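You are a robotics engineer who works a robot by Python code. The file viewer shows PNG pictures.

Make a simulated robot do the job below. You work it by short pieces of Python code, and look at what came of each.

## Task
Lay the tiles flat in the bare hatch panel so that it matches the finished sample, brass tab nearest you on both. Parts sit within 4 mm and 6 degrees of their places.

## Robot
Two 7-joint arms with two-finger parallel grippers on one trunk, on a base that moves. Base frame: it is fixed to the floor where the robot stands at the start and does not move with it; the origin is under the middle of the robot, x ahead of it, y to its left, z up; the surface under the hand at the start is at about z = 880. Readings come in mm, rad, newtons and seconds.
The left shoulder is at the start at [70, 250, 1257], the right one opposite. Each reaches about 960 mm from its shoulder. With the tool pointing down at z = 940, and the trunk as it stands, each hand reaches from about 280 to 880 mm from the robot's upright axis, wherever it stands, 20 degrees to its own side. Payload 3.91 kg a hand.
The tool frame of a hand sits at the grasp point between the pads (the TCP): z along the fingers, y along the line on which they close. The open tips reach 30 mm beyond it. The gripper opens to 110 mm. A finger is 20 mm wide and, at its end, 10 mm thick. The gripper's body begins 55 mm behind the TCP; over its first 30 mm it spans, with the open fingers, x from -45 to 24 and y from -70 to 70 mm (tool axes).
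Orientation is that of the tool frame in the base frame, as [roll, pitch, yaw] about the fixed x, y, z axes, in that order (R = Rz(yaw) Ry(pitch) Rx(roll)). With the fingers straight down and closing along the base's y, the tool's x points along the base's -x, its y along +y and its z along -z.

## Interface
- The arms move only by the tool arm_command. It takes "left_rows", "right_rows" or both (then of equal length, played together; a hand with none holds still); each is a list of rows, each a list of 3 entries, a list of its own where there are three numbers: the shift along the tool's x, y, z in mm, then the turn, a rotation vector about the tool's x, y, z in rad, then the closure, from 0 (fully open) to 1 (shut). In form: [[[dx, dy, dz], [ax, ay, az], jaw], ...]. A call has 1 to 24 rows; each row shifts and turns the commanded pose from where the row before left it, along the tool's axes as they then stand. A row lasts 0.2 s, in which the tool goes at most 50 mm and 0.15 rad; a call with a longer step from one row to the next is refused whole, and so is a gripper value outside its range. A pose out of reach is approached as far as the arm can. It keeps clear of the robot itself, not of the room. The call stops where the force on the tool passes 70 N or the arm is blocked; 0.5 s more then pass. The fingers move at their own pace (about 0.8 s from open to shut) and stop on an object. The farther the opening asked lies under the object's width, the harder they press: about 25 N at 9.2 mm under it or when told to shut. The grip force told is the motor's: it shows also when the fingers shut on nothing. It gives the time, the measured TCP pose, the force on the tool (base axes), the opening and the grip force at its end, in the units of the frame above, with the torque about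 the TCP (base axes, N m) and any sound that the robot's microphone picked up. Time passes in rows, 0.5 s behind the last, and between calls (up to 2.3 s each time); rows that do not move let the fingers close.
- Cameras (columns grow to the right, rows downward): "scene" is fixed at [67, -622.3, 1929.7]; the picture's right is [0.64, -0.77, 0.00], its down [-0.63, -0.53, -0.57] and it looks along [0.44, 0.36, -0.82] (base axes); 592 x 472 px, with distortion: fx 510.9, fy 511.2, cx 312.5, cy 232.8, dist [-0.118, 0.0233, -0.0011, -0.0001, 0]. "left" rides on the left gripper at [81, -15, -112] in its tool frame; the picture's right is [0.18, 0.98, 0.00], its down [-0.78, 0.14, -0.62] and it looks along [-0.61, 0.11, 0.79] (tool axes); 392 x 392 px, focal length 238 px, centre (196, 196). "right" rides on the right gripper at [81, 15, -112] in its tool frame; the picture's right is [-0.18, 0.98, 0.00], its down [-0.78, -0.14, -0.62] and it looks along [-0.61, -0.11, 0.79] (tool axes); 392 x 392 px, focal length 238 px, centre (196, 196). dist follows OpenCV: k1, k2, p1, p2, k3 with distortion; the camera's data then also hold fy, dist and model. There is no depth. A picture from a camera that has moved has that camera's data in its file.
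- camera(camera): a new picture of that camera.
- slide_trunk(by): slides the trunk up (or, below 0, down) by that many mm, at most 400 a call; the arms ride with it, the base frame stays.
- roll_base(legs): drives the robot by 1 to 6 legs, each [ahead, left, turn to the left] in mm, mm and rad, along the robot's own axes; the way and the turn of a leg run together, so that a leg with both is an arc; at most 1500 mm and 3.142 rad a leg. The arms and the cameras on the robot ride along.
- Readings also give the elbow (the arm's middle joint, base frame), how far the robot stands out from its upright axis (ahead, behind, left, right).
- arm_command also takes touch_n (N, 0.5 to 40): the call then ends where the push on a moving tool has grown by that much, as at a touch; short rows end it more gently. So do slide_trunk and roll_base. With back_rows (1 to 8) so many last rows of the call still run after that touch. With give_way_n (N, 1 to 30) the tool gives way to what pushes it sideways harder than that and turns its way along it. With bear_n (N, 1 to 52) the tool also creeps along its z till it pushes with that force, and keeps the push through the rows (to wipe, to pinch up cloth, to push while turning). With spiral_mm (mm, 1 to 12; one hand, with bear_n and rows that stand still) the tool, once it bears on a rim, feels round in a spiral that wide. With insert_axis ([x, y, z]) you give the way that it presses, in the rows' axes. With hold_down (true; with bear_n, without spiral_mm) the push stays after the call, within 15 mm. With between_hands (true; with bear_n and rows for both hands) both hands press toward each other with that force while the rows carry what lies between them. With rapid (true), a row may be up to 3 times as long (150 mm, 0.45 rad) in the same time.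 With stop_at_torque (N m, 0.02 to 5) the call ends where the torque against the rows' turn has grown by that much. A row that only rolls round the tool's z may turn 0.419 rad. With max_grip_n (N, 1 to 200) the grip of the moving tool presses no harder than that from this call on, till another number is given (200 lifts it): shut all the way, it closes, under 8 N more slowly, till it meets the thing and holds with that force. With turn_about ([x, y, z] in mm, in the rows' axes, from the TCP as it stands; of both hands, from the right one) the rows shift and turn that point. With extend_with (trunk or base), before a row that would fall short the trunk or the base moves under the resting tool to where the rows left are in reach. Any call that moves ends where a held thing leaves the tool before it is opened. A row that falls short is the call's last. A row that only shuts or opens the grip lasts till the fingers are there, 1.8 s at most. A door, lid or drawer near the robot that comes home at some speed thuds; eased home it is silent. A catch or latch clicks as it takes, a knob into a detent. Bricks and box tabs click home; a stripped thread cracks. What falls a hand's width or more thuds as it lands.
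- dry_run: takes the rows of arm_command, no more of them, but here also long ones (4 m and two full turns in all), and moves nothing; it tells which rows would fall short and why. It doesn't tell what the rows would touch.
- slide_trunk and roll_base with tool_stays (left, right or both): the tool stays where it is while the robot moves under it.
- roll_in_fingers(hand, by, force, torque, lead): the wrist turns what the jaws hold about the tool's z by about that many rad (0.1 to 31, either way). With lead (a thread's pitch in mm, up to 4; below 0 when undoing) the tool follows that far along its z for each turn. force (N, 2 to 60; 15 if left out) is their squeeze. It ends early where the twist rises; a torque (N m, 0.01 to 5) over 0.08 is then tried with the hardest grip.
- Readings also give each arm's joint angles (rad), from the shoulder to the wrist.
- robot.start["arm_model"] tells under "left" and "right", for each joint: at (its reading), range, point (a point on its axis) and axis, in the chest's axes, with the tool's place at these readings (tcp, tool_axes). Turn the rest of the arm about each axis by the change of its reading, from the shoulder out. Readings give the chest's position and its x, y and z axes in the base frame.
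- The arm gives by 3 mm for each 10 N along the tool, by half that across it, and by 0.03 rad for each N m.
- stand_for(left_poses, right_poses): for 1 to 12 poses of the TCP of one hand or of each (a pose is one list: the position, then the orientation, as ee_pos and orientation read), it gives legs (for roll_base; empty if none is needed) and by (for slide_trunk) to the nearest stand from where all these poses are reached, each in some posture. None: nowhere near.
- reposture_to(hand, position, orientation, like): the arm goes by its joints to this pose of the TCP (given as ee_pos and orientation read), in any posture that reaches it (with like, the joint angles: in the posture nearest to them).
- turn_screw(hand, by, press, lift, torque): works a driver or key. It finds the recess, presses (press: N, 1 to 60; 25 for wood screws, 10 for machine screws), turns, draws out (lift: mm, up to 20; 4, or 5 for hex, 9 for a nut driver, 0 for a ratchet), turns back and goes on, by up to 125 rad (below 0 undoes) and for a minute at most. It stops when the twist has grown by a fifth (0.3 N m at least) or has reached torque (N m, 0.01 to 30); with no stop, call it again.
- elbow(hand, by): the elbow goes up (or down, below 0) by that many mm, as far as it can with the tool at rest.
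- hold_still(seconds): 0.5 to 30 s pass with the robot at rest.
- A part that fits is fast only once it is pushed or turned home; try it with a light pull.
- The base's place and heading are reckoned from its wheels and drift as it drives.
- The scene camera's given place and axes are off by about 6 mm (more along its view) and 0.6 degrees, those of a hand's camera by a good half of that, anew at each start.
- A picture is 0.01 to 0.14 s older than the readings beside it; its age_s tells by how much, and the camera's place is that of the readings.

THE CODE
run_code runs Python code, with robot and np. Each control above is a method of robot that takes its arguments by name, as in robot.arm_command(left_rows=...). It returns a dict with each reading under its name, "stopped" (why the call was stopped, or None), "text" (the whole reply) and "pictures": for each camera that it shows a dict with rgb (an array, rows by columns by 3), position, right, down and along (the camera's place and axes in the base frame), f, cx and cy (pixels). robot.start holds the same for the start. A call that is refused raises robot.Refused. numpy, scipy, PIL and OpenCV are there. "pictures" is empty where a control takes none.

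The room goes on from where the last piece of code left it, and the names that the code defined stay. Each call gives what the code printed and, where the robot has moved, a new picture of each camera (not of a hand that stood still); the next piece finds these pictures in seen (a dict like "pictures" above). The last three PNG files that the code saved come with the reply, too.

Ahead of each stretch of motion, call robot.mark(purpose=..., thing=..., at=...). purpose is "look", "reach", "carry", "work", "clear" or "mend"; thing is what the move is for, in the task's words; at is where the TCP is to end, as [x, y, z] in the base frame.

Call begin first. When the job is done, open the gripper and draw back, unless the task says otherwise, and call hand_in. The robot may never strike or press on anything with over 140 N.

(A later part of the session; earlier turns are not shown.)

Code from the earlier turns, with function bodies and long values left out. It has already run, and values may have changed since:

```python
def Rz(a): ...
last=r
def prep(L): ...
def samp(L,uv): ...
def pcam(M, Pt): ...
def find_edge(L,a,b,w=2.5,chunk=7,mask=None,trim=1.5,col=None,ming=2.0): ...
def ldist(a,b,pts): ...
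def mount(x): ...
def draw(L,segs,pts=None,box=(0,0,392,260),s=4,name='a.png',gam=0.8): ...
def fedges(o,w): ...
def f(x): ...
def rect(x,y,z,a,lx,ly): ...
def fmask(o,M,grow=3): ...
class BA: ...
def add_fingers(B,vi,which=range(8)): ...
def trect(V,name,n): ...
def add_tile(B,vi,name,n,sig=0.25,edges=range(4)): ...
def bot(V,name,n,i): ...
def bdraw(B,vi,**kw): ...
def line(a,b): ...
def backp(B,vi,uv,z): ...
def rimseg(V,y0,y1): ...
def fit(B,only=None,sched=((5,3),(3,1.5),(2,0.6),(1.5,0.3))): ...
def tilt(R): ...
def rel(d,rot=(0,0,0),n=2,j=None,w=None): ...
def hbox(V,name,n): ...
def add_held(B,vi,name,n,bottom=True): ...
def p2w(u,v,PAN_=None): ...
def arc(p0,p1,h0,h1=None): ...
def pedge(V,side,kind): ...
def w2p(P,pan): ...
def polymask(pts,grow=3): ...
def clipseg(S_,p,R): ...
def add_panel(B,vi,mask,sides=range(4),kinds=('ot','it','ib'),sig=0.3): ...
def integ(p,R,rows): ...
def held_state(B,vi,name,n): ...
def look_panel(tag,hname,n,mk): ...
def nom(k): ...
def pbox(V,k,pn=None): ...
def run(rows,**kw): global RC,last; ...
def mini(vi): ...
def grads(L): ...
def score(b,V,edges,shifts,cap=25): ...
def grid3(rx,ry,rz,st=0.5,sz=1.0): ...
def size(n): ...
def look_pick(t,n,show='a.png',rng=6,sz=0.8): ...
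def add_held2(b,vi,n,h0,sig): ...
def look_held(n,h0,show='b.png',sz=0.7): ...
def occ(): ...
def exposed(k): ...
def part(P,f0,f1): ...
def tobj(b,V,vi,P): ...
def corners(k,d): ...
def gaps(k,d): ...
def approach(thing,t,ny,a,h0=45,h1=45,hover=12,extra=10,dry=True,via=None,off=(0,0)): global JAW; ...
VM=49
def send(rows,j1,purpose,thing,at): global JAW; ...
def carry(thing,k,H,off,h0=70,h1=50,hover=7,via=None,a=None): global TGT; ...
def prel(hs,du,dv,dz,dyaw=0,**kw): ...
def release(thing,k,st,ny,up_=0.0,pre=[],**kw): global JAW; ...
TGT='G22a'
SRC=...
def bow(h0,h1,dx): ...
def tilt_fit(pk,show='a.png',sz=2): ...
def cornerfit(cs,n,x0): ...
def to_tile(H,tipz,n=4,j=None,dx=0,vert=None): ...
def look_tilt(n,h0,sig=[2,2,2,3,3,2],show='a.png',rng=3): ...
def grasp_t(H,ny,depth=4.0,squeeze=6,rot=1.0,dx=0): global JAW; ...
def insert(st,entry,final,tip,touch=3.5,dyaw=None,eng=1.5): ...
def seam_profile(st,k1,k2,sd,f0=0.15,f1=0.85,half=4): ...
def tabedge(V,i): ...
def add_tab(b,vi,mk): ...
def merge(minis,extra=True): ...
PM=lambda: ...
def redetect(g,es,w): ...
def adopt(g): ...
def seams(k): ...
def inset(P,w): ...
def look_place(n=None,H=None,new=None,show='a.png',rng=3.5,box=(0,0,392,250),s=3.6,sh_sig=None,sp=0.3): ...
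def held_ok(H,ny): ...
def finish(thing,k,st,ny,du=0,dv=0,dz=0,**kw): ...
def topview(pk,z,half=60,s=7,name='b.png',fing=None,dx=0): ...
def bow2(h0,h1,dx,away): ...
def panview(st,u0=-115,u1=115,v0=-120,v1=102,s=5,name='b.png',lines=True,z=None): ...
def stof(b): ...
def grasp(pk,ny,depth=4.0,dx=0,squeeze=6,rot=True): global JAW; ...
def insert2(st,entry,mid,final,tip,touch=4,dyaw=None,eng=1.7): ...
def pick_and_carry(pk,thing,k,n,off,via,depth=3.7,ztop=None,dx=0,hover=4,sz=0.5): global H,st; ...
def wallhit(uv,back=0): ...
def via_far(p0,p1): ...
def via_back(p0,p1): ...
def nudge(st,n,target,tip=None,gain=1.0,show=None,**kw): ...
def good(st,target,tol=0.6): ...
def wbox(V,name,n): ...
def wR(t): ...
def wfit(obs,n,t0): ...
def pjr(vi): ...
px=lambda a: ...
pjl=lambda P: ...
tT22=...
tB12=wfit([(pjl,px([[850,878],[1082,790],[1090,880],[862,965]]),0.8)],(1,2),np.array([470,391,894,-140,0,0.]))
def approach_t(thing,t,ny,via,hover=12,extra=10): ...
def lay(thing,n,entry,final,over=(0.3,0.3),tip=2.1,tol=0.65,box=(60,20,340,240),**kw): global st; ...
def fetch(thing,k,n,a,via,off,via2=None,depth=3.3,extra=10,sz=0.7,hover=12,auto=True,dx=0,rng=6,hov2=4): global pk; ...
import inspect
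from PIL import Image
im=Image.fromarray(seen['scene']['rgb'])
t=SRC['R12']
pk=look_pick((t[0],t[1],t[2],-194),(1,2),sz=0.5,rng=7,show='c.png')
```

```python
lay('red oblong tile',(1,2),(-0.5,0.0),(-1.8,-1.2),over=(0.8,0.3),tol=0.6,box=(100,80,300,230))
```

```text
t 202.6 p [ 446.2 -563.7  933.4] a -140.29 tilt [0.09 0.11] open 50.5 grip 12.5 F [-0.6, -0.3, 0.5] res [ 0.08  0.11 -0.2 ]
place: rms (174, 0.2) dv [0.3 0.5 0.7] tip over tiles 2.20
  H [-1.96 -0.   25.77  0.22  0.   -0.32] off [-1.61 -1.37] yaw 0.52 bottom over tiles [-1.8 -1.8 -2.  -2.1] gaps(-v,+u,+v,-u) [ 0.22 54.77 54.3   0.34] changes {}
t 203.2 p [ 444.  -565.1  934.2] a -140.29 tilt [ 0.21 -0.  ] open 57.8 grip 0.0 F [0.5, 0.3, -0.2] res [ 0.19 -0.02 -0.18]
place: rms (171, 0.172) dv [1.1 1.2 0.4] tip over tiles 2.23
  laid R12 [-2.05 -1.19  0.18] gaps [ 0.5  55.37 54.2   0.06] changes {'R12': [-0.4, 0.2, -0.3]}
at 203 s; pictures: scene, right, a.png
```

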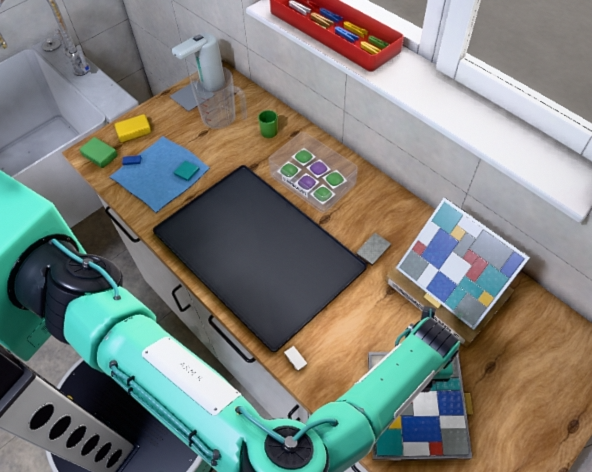

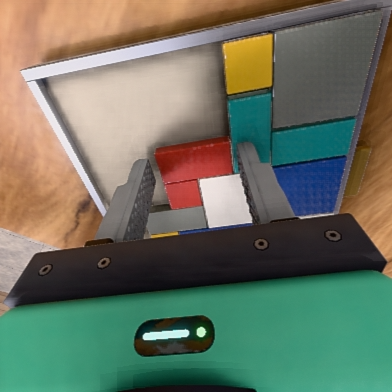

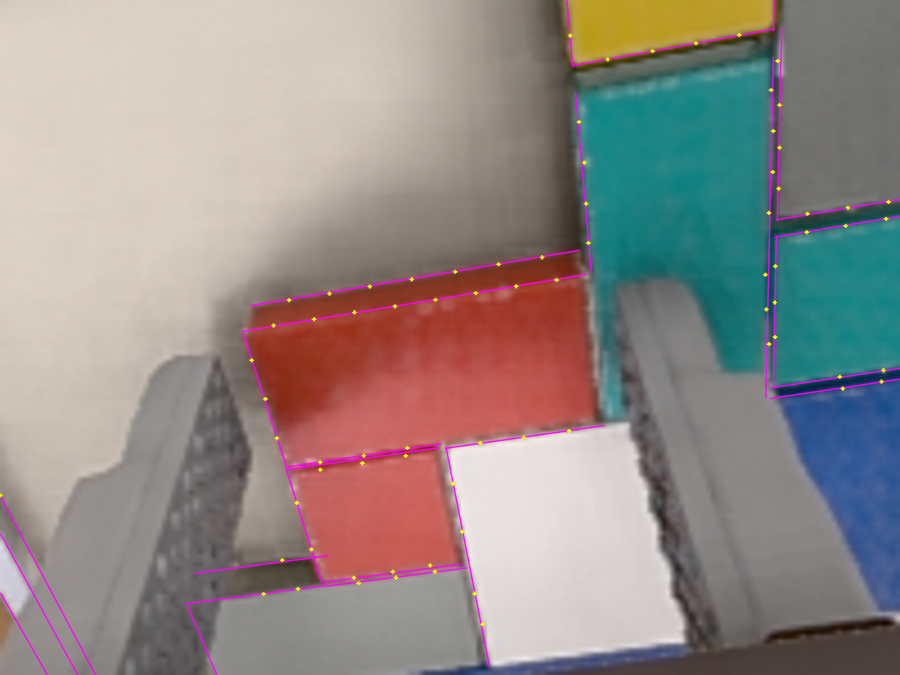

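```python
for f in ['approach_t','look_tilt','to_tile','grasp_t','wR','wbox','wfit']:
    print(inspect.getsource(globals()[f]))
print(tT22,tB12,VM)
im=Image.fromarray(seen['scene']['rgb']); im.crop((70,90,290,220)).resize((1320,780),Image.BICUBIC).save('a.png')
```

```text
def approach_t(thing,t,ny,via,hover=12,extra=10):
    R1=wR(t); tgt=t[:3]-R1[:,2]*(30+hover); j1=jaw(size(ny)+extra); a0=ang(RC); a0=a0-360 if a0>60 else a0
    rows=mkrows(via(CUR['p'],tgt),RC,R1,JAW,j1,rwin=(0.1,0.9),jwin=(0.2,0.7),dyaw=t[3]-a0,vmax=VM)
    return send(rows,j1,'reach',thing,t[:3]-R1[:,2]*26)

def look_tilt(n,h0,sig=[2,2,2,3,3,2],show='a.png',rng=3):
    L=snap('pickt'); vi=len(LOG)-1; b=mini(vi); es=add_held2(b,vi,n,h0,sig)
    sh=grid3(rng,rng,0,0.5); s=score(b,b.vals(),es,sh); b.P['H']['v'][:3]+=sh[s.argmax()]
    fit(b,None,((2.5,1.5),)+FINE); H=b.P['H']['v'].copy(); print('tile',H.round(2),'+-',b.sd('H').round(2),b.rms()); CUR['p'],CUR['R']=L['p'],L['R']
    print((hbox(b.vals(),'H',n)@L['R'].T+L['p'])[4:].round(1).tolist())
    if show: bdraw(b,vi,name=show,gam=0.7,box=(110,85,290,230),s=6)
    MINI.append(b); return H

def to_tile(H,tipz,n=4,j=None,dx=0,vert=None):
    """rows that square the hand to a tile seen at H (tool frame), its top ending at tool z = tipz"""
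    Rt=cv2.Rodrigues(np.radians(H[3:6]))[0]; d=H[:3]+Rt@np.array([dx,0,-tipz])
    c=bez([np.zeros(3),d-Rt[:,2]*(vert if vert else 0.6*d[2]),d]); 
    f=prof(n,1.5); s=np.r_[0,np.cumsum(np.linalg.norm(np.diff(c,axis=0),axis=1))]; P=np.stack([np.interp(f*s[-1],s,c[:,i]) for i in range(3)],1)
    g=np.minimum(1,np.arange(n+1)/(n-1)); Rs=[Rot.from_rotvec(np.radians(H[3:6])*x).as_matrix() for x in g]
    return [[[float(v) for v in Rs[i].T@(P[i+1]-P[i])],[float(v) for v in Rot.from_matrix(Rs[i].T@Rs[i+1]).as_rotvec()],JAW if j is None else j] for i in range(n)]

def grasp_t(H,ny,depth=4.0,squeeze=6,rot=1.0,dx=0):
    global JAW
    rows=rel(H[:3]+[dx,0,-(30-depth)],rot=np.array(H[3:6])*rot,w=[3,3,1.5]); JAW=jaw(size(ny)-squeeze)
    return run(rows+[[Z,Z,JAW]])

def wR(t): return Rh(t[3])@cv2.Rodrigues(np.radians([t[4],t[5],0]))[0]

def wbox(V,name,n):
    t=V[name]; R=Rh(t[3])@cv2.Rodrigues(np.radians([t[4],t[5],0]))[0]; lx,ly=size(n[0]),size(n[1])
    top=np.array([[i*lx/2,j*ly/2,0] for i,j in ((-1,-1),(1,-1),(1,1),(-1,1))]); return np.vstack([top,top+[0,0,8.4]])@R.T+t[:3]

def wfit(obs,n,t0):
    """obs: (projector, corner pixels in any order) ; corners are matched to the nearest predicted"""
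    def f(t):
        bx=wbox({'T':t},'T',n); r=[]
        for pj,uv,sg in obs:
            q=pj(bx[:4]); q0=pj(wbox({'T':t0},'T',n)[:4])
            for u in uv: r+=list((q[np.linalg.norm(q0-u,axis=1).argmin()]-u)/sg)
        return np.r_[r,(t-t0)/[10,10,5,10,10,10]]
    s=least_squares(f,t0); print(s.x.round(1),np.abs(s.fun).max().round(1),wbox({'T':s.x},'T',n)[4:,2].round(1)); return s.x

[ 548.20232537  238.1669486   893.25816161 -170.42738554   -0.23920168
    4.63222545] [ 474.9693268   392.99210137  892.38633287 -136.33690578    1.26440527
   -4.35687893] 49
at 203 s; pictures: a.png
```

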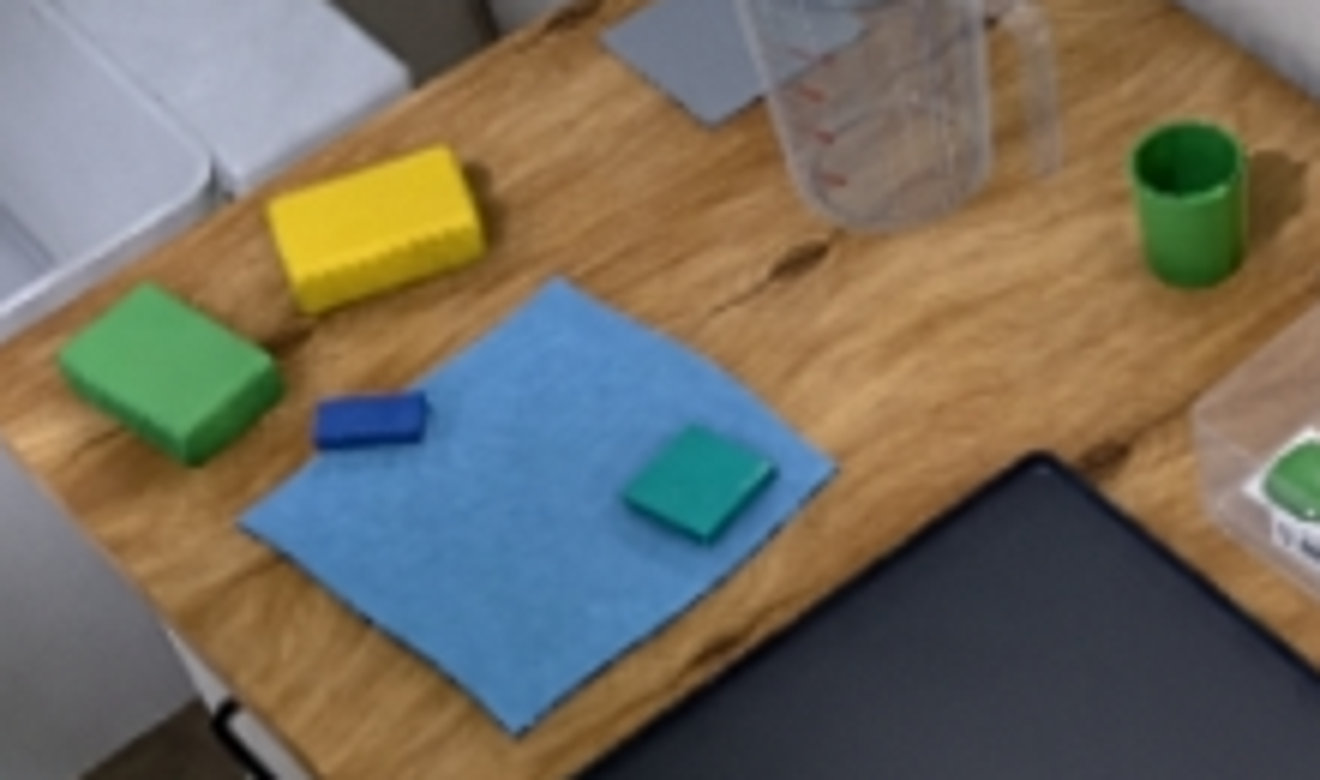

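```python
approach_t('teal square tile',tT22,2,bow(55,55,10),hover=11)
Hh=look_tilt((2,2),[0,0,41,0,0,0],rng=6)
```

```text
20 rows
t 208.3 p [545.9 238.2 933.6] a -170.26 tilt [-0.15  4.7 ] open 60.6 grip 0.0 F [0.0, -0.5, -1.2] res [ 0.1   0.07 -0.16]
tile [-5.39 -2.81 41.62 -0.66 -4.87  0.59] +- [0.28 0.1  0.55 1.01 0.6  0.37] (47, 0.22)
[[514.1, 260.3, 883.1], [564.8, 268.4, 882.9], [572.9, 217.7, 883.7], [522.2, 209.6, 883.9]]
at 208 s; pictures: scene, right, a.png
```

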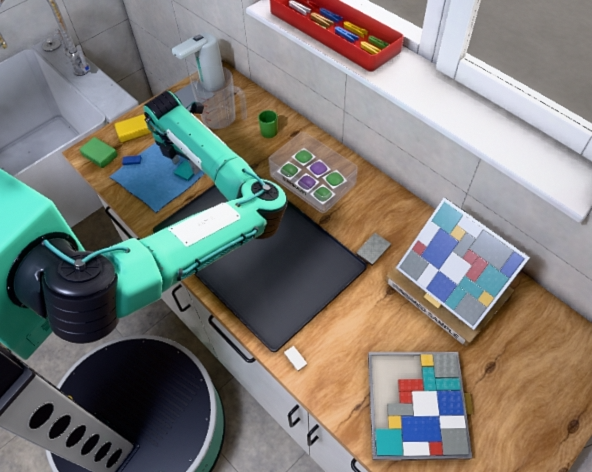

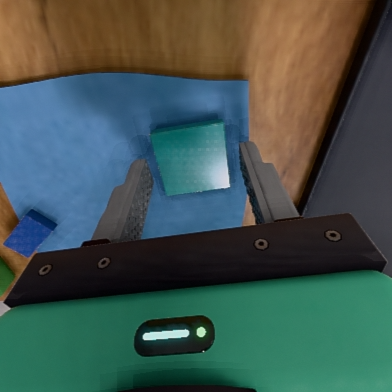

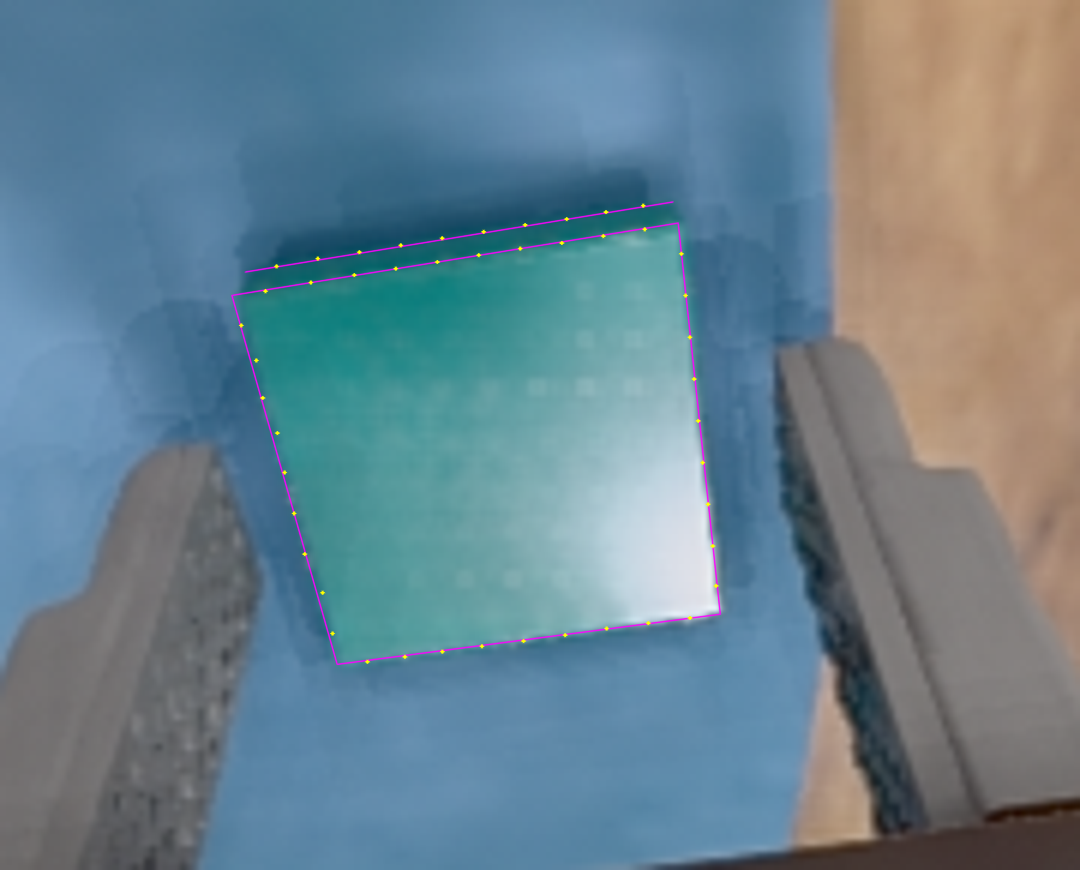

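```python
run(to_tile(Hh*[1,1,1,0.5,1,1],34.5,n=3))
Hh=look_tilt((2,2),[0,0,34.5,0,0,0],sig=[1.5,1.5,1,1.2,1,1],rng=3)
```

```text
t 209.1 p [542.4 239.7 926.1] a -171.18 tilt [-0.38 -0.06] open 60.6 grip 0.1 F [-0.2, 0.0, -0.7] res [0.16 0.17 0.15]
tile [ 0.27 -0.19 35.23 -0.29 -0.59 -0.2 ] +- [0.22 0.1  0.44 0.73 0.43 0.29] (48, 0.234)
[[513.2, 260.4, 882.6], [563.9, 268.5, 882.0], [572.0, 217.7, 882.7], [521.3, 209.6, 883.3]]
at 209 s; pictures: scene, right, a.png
```

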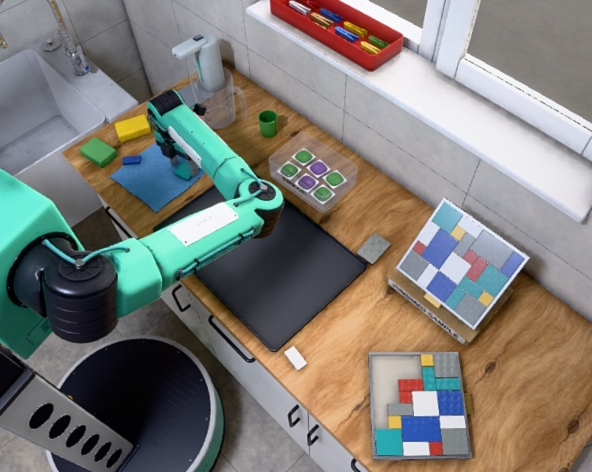

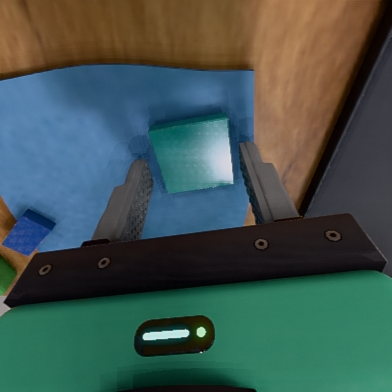

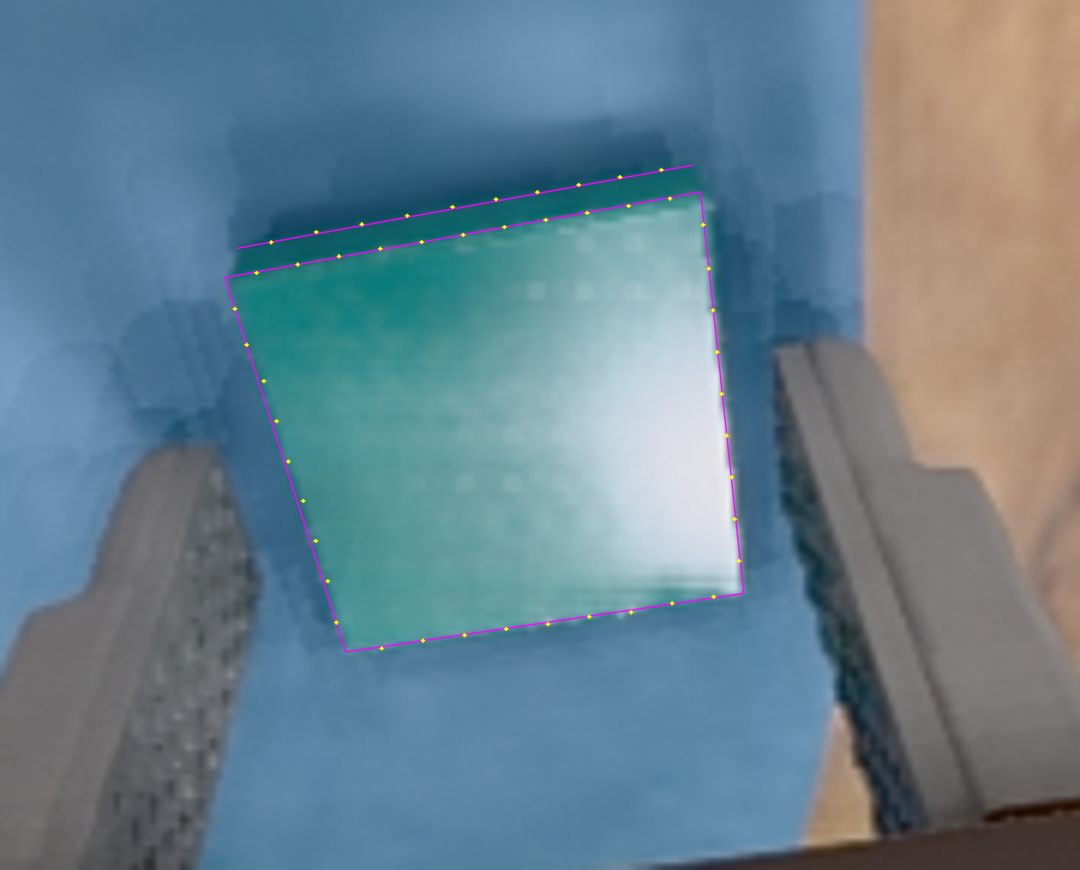

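```python
grasp_t(Hh,2,depth=3.3,squeeze=6,rot=0.5)
H=look_held((2,2),[0,0,26.3,0,0,0],sz=0.7)
if held_ok(H,2):
    carry('teal square tile','T22a',H,np.array([0.0,1.8]),via=bow(55,55,10),hover=4); st=look_place((2,2),H)
```

```text
t 210.5 p [542.7 240.6 918. ] a -171.23 tilt [-0.89 -0.69] open 50.8 grip 13.1 F [-0.7, 0.5, 0.3] res [-0.22 -0.18  0.28]
held [ 1.42 -0.42 24.71  0.15  0.1   0.04] +- [0.21 0.39] (41, 0.207)
19 rows
t 215.3 p [ 472.1 -538.5  940. ] a -140.7 tilt [-0.26  0.06] open 50.8 grip 12.7 F [-0.2, -0.3, -0.9] res [-0.26  0.06  0.18]
place: rms (127, 0.152) dv [ 1.4  0.9 -0.4] tip over tiles 7.35
  H [ 1.49 -0.26 24.63  0.23 -0.25  0.16] off [0.47 0.38] yaw -0.27 bottom over tiles [4.4 4.2 4.3 4.5] gaps(-v,+u,+v,-u) [ 2.26  0.8  52.54  2.88] changes {}
at 215 s; pictures: scene, right, b.png, a.png
```

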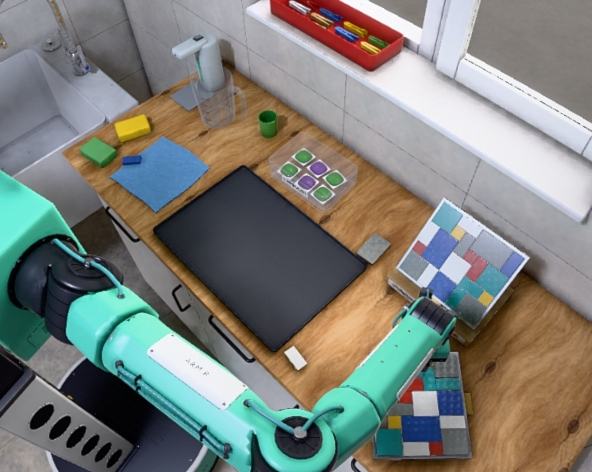

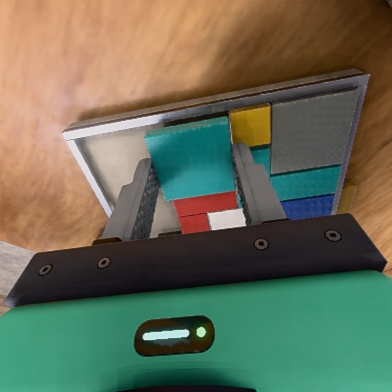

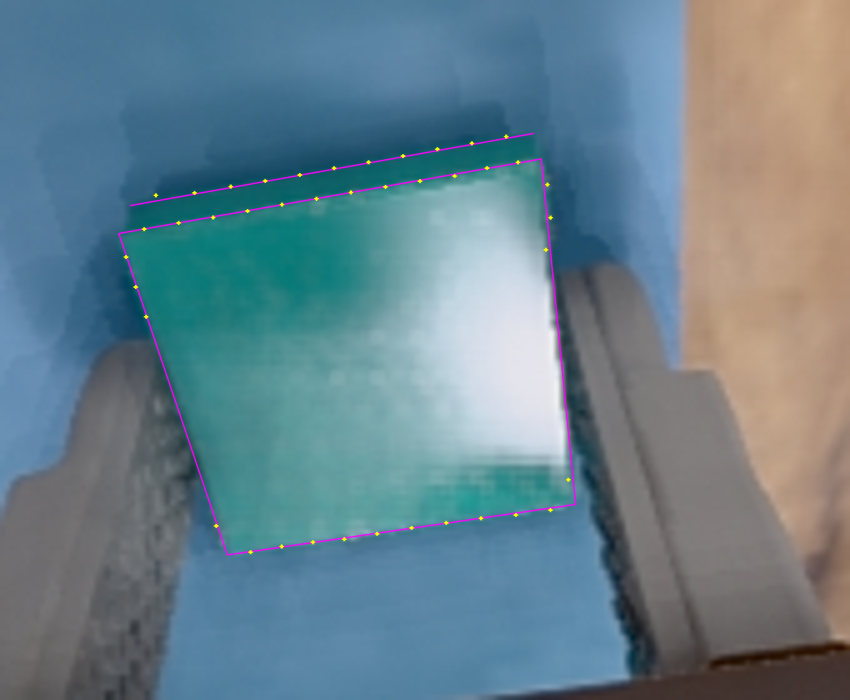

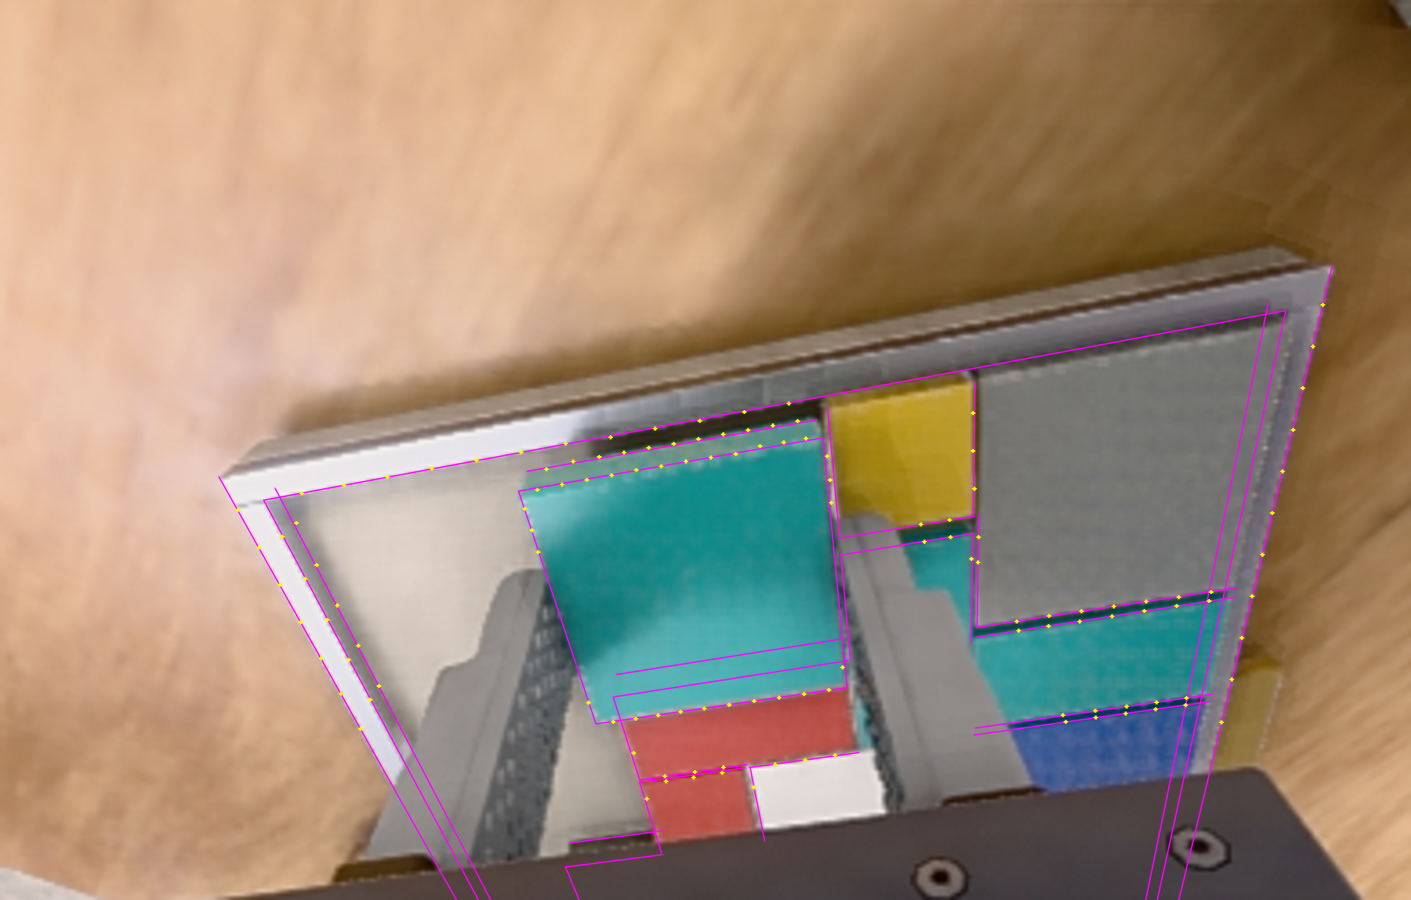

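```python
insert(st,(-0.6,0.0),(-1.5,-1.3),1.9,eng=0.6,touch=5)
st=look_place((2,2),st['H'],box=(100,80,300,230),s=4.5)
```

```text
t 216.5 p [ 472.1 -541.3  934.6] a -140.7 tilt [-0.26  0.06] open 50.8 grip 12.7 F [0.4, 0.6, -0.3] res [-0.24  0.05  0.17]
place: rms (128, 0.151) dv [1.1 1.3 0.2] tip over tiles 1.86
  H [ 1.64 -0.11 24.46  0.34 -0.19  0.09] off [-0.73 -0.25] yaw -0.25 bottom over tiles [-0.9 -1.  -1.  -0.9] gaps(-v,+u,+v,-u) [ 1.64  2.   53.18  1.66] changes {'R12': [0.1, -0.3, 0.0]}
at 217 s; pictures: scene, right, a.png
```

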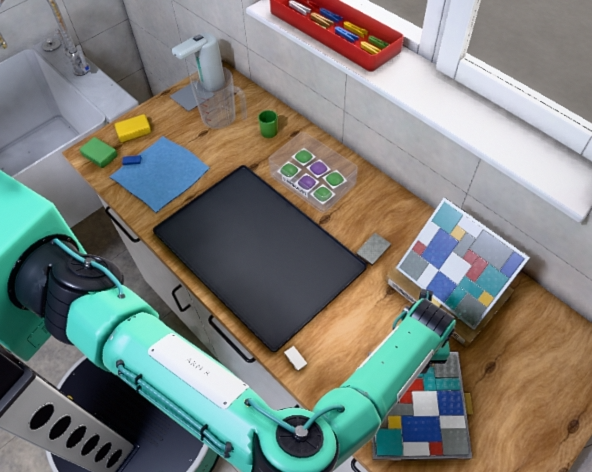

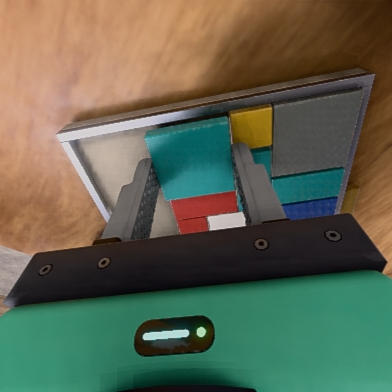

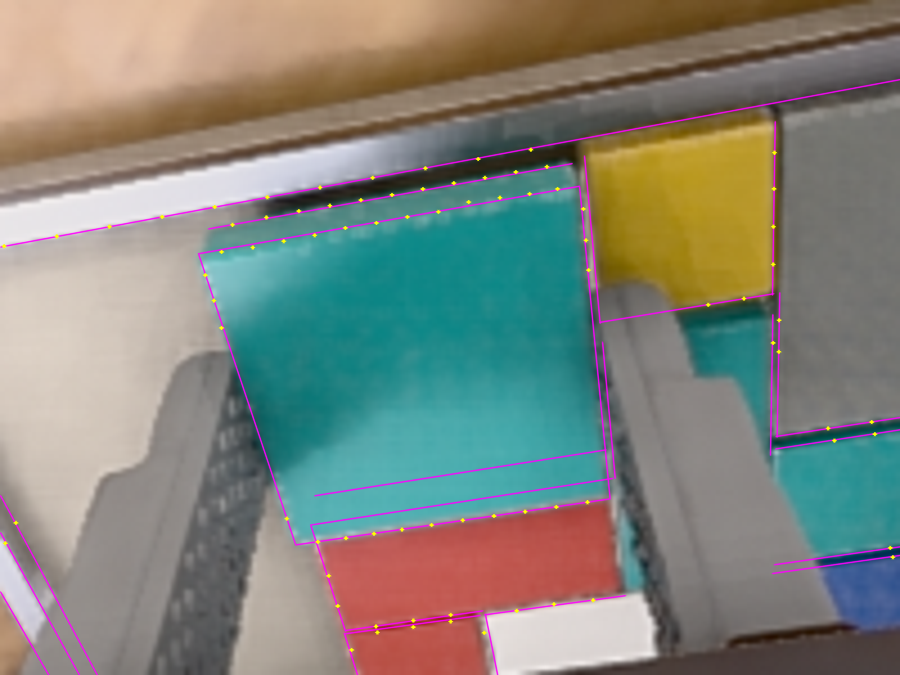

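```python
st=nudge(st,(2,2),(-0.8,-1.45),1.7,gain=1.05,show='a.png',box=(100,80,300,230),s=4.5)
o=st['c']-nom(TGT)
if -1.7<o[0]<0.3 and -1.9<o[1]<-1.0 and last['stopped'] is None:
    st=finish('teal square tile',TGT,st,2,dz=0.4 if st['tip']<1.6 else 0,box=(100,80,300,230),s=4.5,sp=0.45)
else: print('NOT RELEASED')
```

```text
t 217.3 p [ 472.9 -541.9  934.1] a -140.7 tilt [-0.26  0.06] open 50.8 grip 12.8 F [-1.3, 0.4, -0.5] res [-0.22  0.05  0.16]
place: rms (125, 0.159) dv [0.7 0.8 0.6] tip over tiles 2.45
  H [ 1.61 -0.16 24.46  0.37 -0.24 -0.05] off [-0.7  -1.87] yaw -0.10 bottom over tiles [-0.3 -0.4 -0.5 -0.3] gaps(-v,+u,+v,-u) [-0.05  2.04 54.86  1.74] changes {}
t 217.9 p [ 472.6 -542.   934.2] a -140.7 tilt [-0.26 -0.06] open 57.7 grip 0.0 F [-0.1, -0.2, 0.2] res [-0.2  -0.07  0.14]
place: rms (100, 0.134) dv [0.6 0.9 0.5] tip over tiles 2.50
  laid T22a [-0.43 -2.06 -0.07] gaps [-0.39  1.79 55.07  2.14] changes {'R11b': [-0.4, -0.3, -0.0], 'R12': [-0.2, -0.4, -0.1]}
at 218 s; pictures: scene, right, a.png
```

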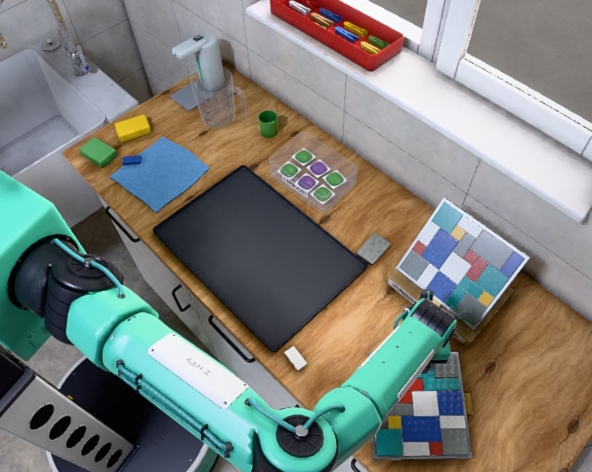

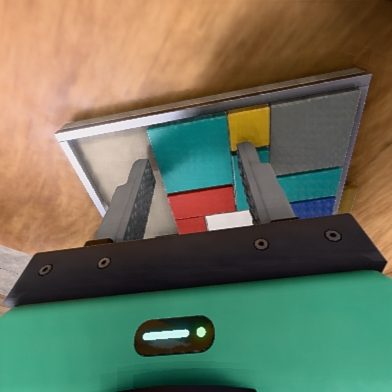

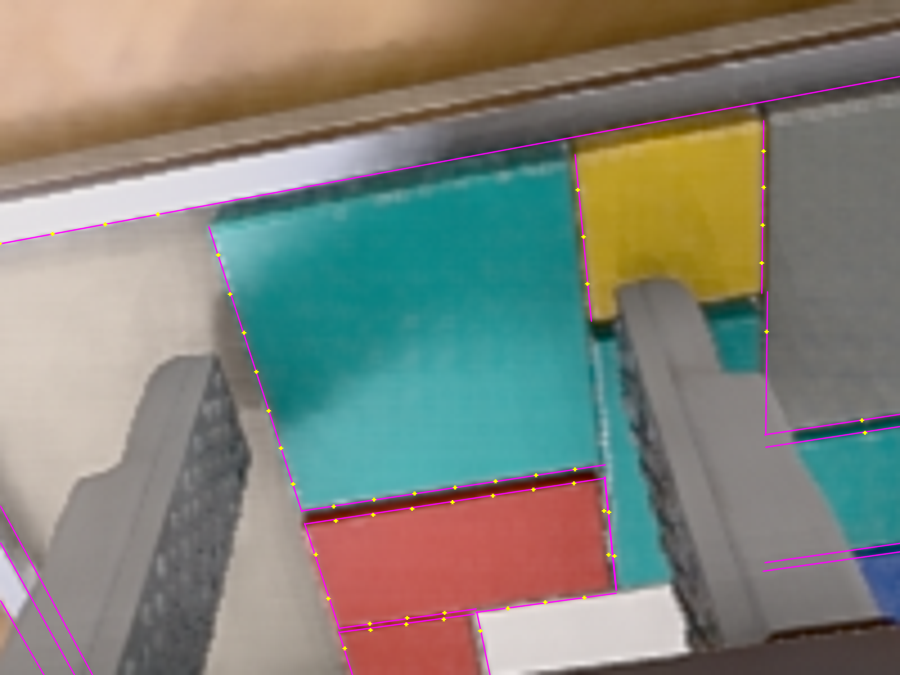

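```python
fetch('white oblong tile','W21',(2,1),-101,bow(45,45,0),(0.3,1.0),depth=3.2,sz=0.5)
```

```text
8 rows
t 220.6 p [ 335.4 -341.   928.8] a -100.99 tilt [-0.02 -0.06] open 35.5 grip 0.1 F [0.4, 0.3, -0.6] res [-0.02 -0.06 -0.01]
pick: tile [ 338.83 -339.42  888.24 -103.02] in tool [ 2.44  2.34 41.47] dyaw -1.97 rms (32, 0.151) dv [-0.1 -0.   0.4]
t 222.3 p [ 337.9 -339.   914.4] a -102.88 tilt [-0.03  0.23] open 24.6 grip 12.5 F [0.6, 0.6, 2.1] res [-0.03  0.23 -0.09]
held [-0.44 -0.09 26.33  0.06  0.46  0.04] +- [0.21 0.39] (19, 0.139)
8 rows
t 225.0 p [ 353.1 -552.3  940.6] a -140.41 tilt [ 0.26 -0.11] open 24.6 grip 12.6 F [-0.5, 0.8, -0.3] res [ 0.26 -0.11 -0.1 ]
place: rms (161, 0.195) dv [0.3 0.3 0.4] tip over tiles 9.19
  H [-0.36 -0.05 26.37  0.07  0.01  0.09] off [0.77 1.68] yaw -0.05 bottom over tiles [4.6 4.4 4.3 4.5] gaps(-v,+u,+v,-u) [  3.16 104.61  -0.65   2.52] changes {'T21': [-0.0, -0.4, 0.1], 'G12': [0.1, 0.4, -0.1], 'R12': [0.2, 0.3, -0.0]}
at 225 s; pictures: scene, right, c.png, b.png, a.png
```

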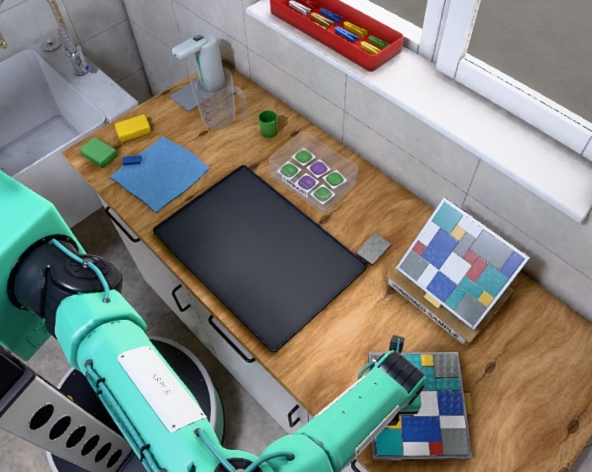

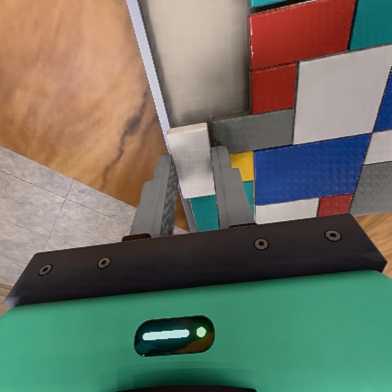

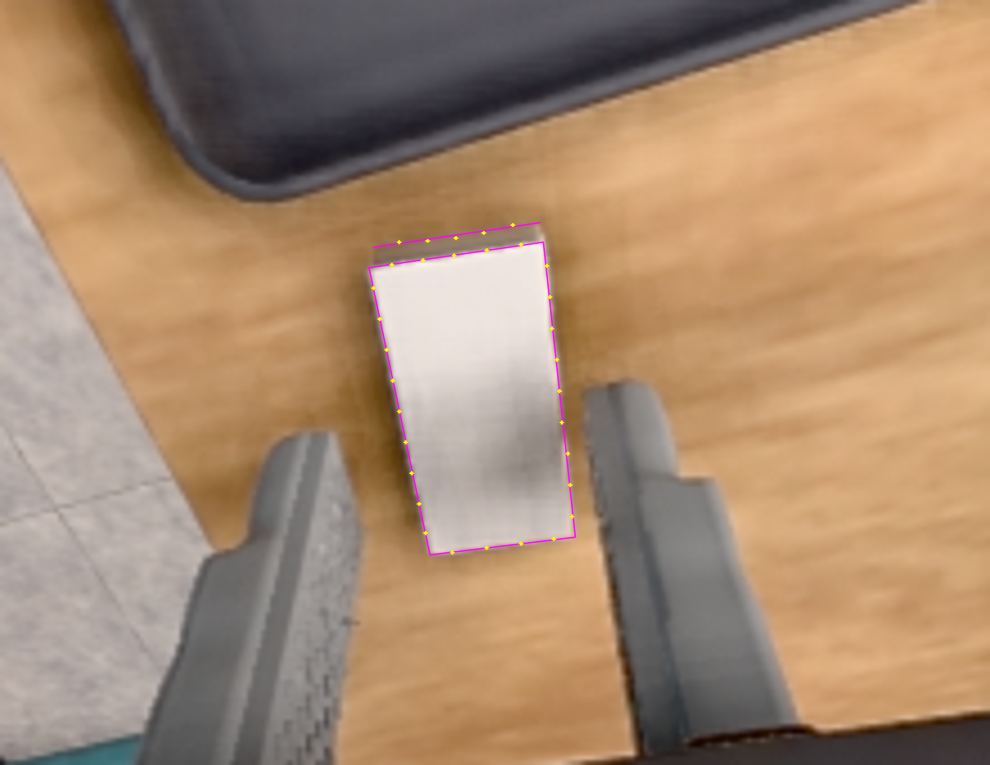

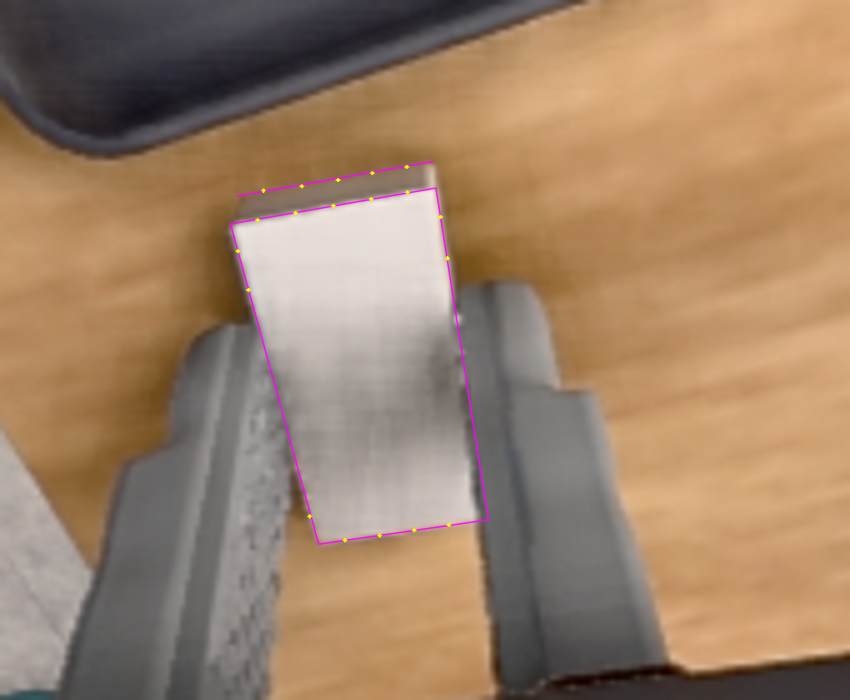

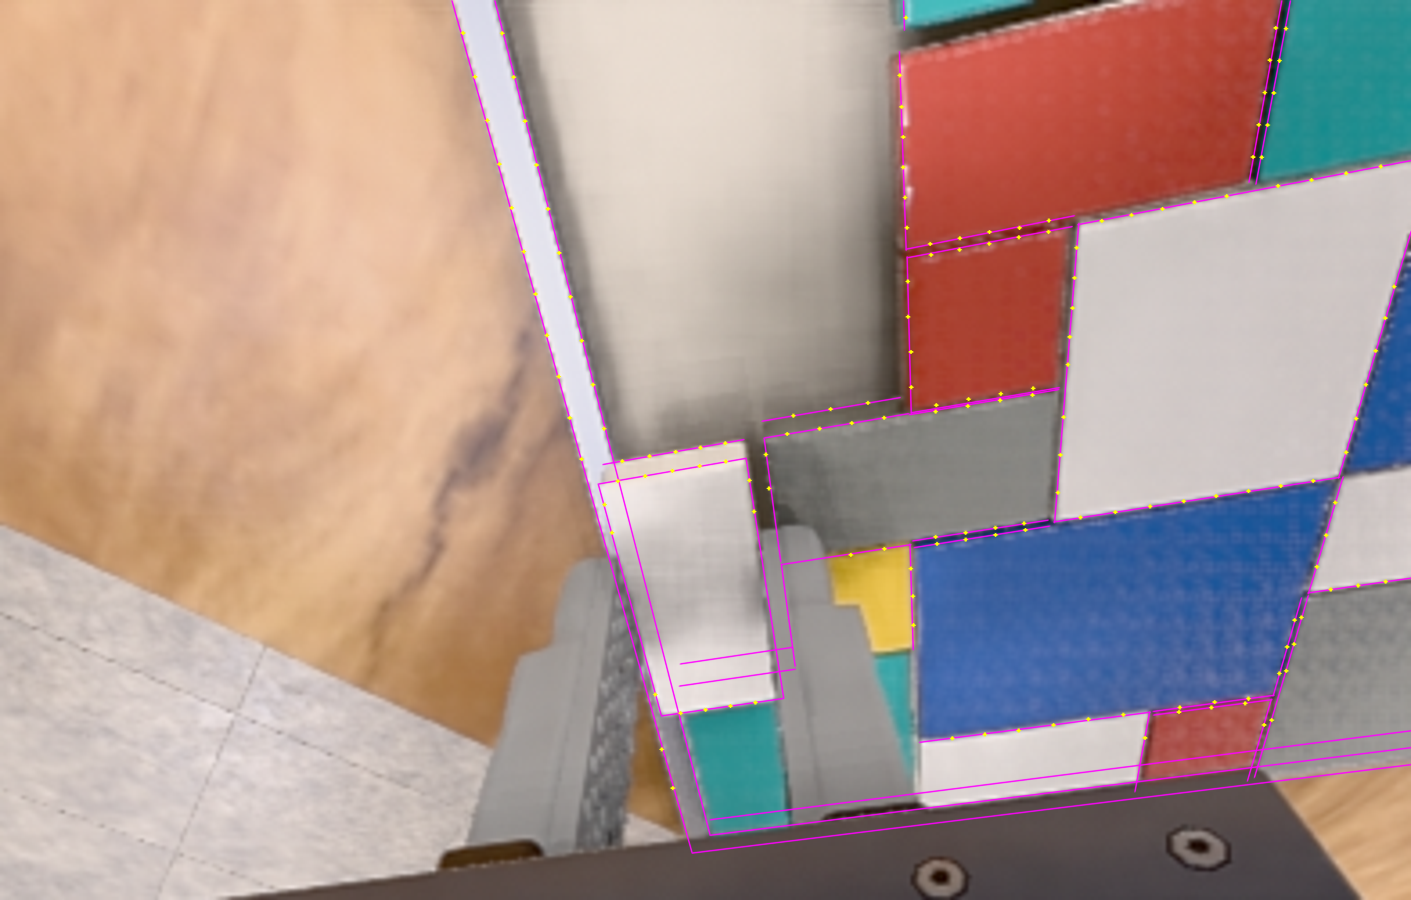

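```python
lay('white oblong tile',(2,1),(0.2,0.4),(-1.3,-0.5),over=(0.6,0.3),tol=0.6,box=(100,80,300,230))
```

```text
t 226.3 p [ 352.8 -556.9  934.1] a -140.41 tilt [ 0.26 -0.11] open 24.6 grip 12.1 F [0.8, 0.4, -0.6] res [ 0.24 -0.11 -0.09]
place: rms (154, 0.155) dv [0.3 1.2 0.5] tip over tiles 2.04
  H [-0.4  -0.06 26.42  0.09 -0.01  0.15] off [-1.51 -0.91] yaw -0.06 bottom over tiles [-2.6 -2.7 -2.9 -2.7] gaps(-v,+u,+v,-u) [  0.61 106.88   1.93   0.24] changes {}
t 226.9 p [ 352.  -556.8  933.6] a -140.47 tilt [-0.03 -0.11] open 31.4 grip 0.0 F [0.5, 0.8, 0.3] res [-0.07 -0.1  -0.03]
place: rms (145, 0.169) dv [-0.1  0.7  0.5] tip over tiles 2.30
  laid W21 [-1.24 -0.92 -0.01] gaps [  0.64 106.62   1.97   0.52] changes {}
at 227 s; pictures: scene, right, a.png
```

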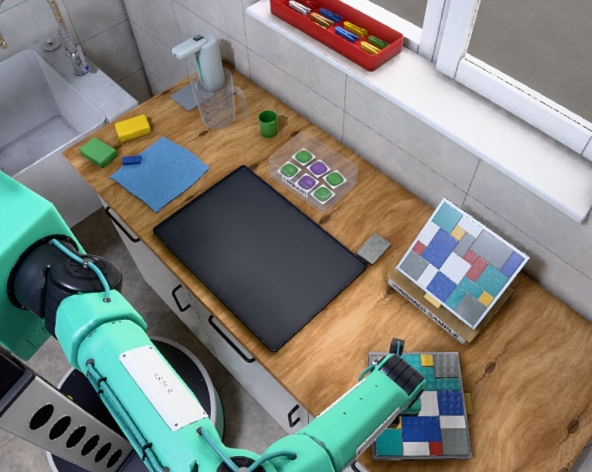

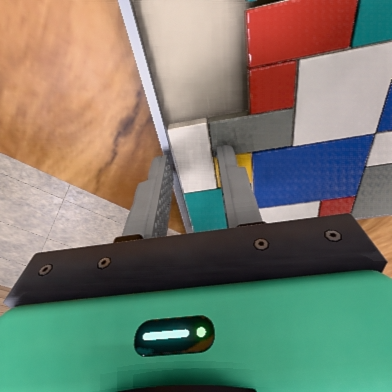

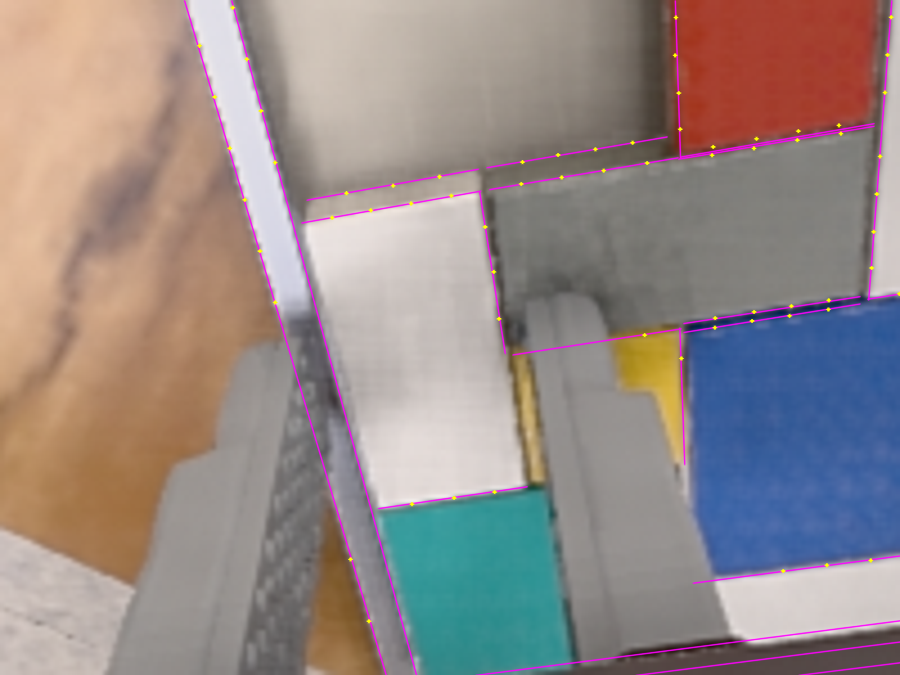

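```python
sc=seen['scene']; im=Image.fromarray(sc['rgb']); im.crop((340,185,540,355)).resize((1200,1020),Image.BICUBIC).save('a.png')
print({k:v for k,v in sc.items() if k!='rgb'})
```

```text
{'position': array([  67. , -622.3, 1929.7]), 'right': array([ 0.6393, -0.7689,  0.    ]), 'down': array([-0.6319, -0.5254, -0.5697]), 'along': array([ 0.4381,  0.3642, -0.8218]), 'f': 510.9, 'cx': 312.5, 'cy': 232.8, 'fy': 511.2, 'dist': array([-0.118 ,  0.0233, -0.0011, -0.0001,  0.    ]), 'model': 'radial', 'age_s': 0.066}
at 227 s; pictures: a.png
```

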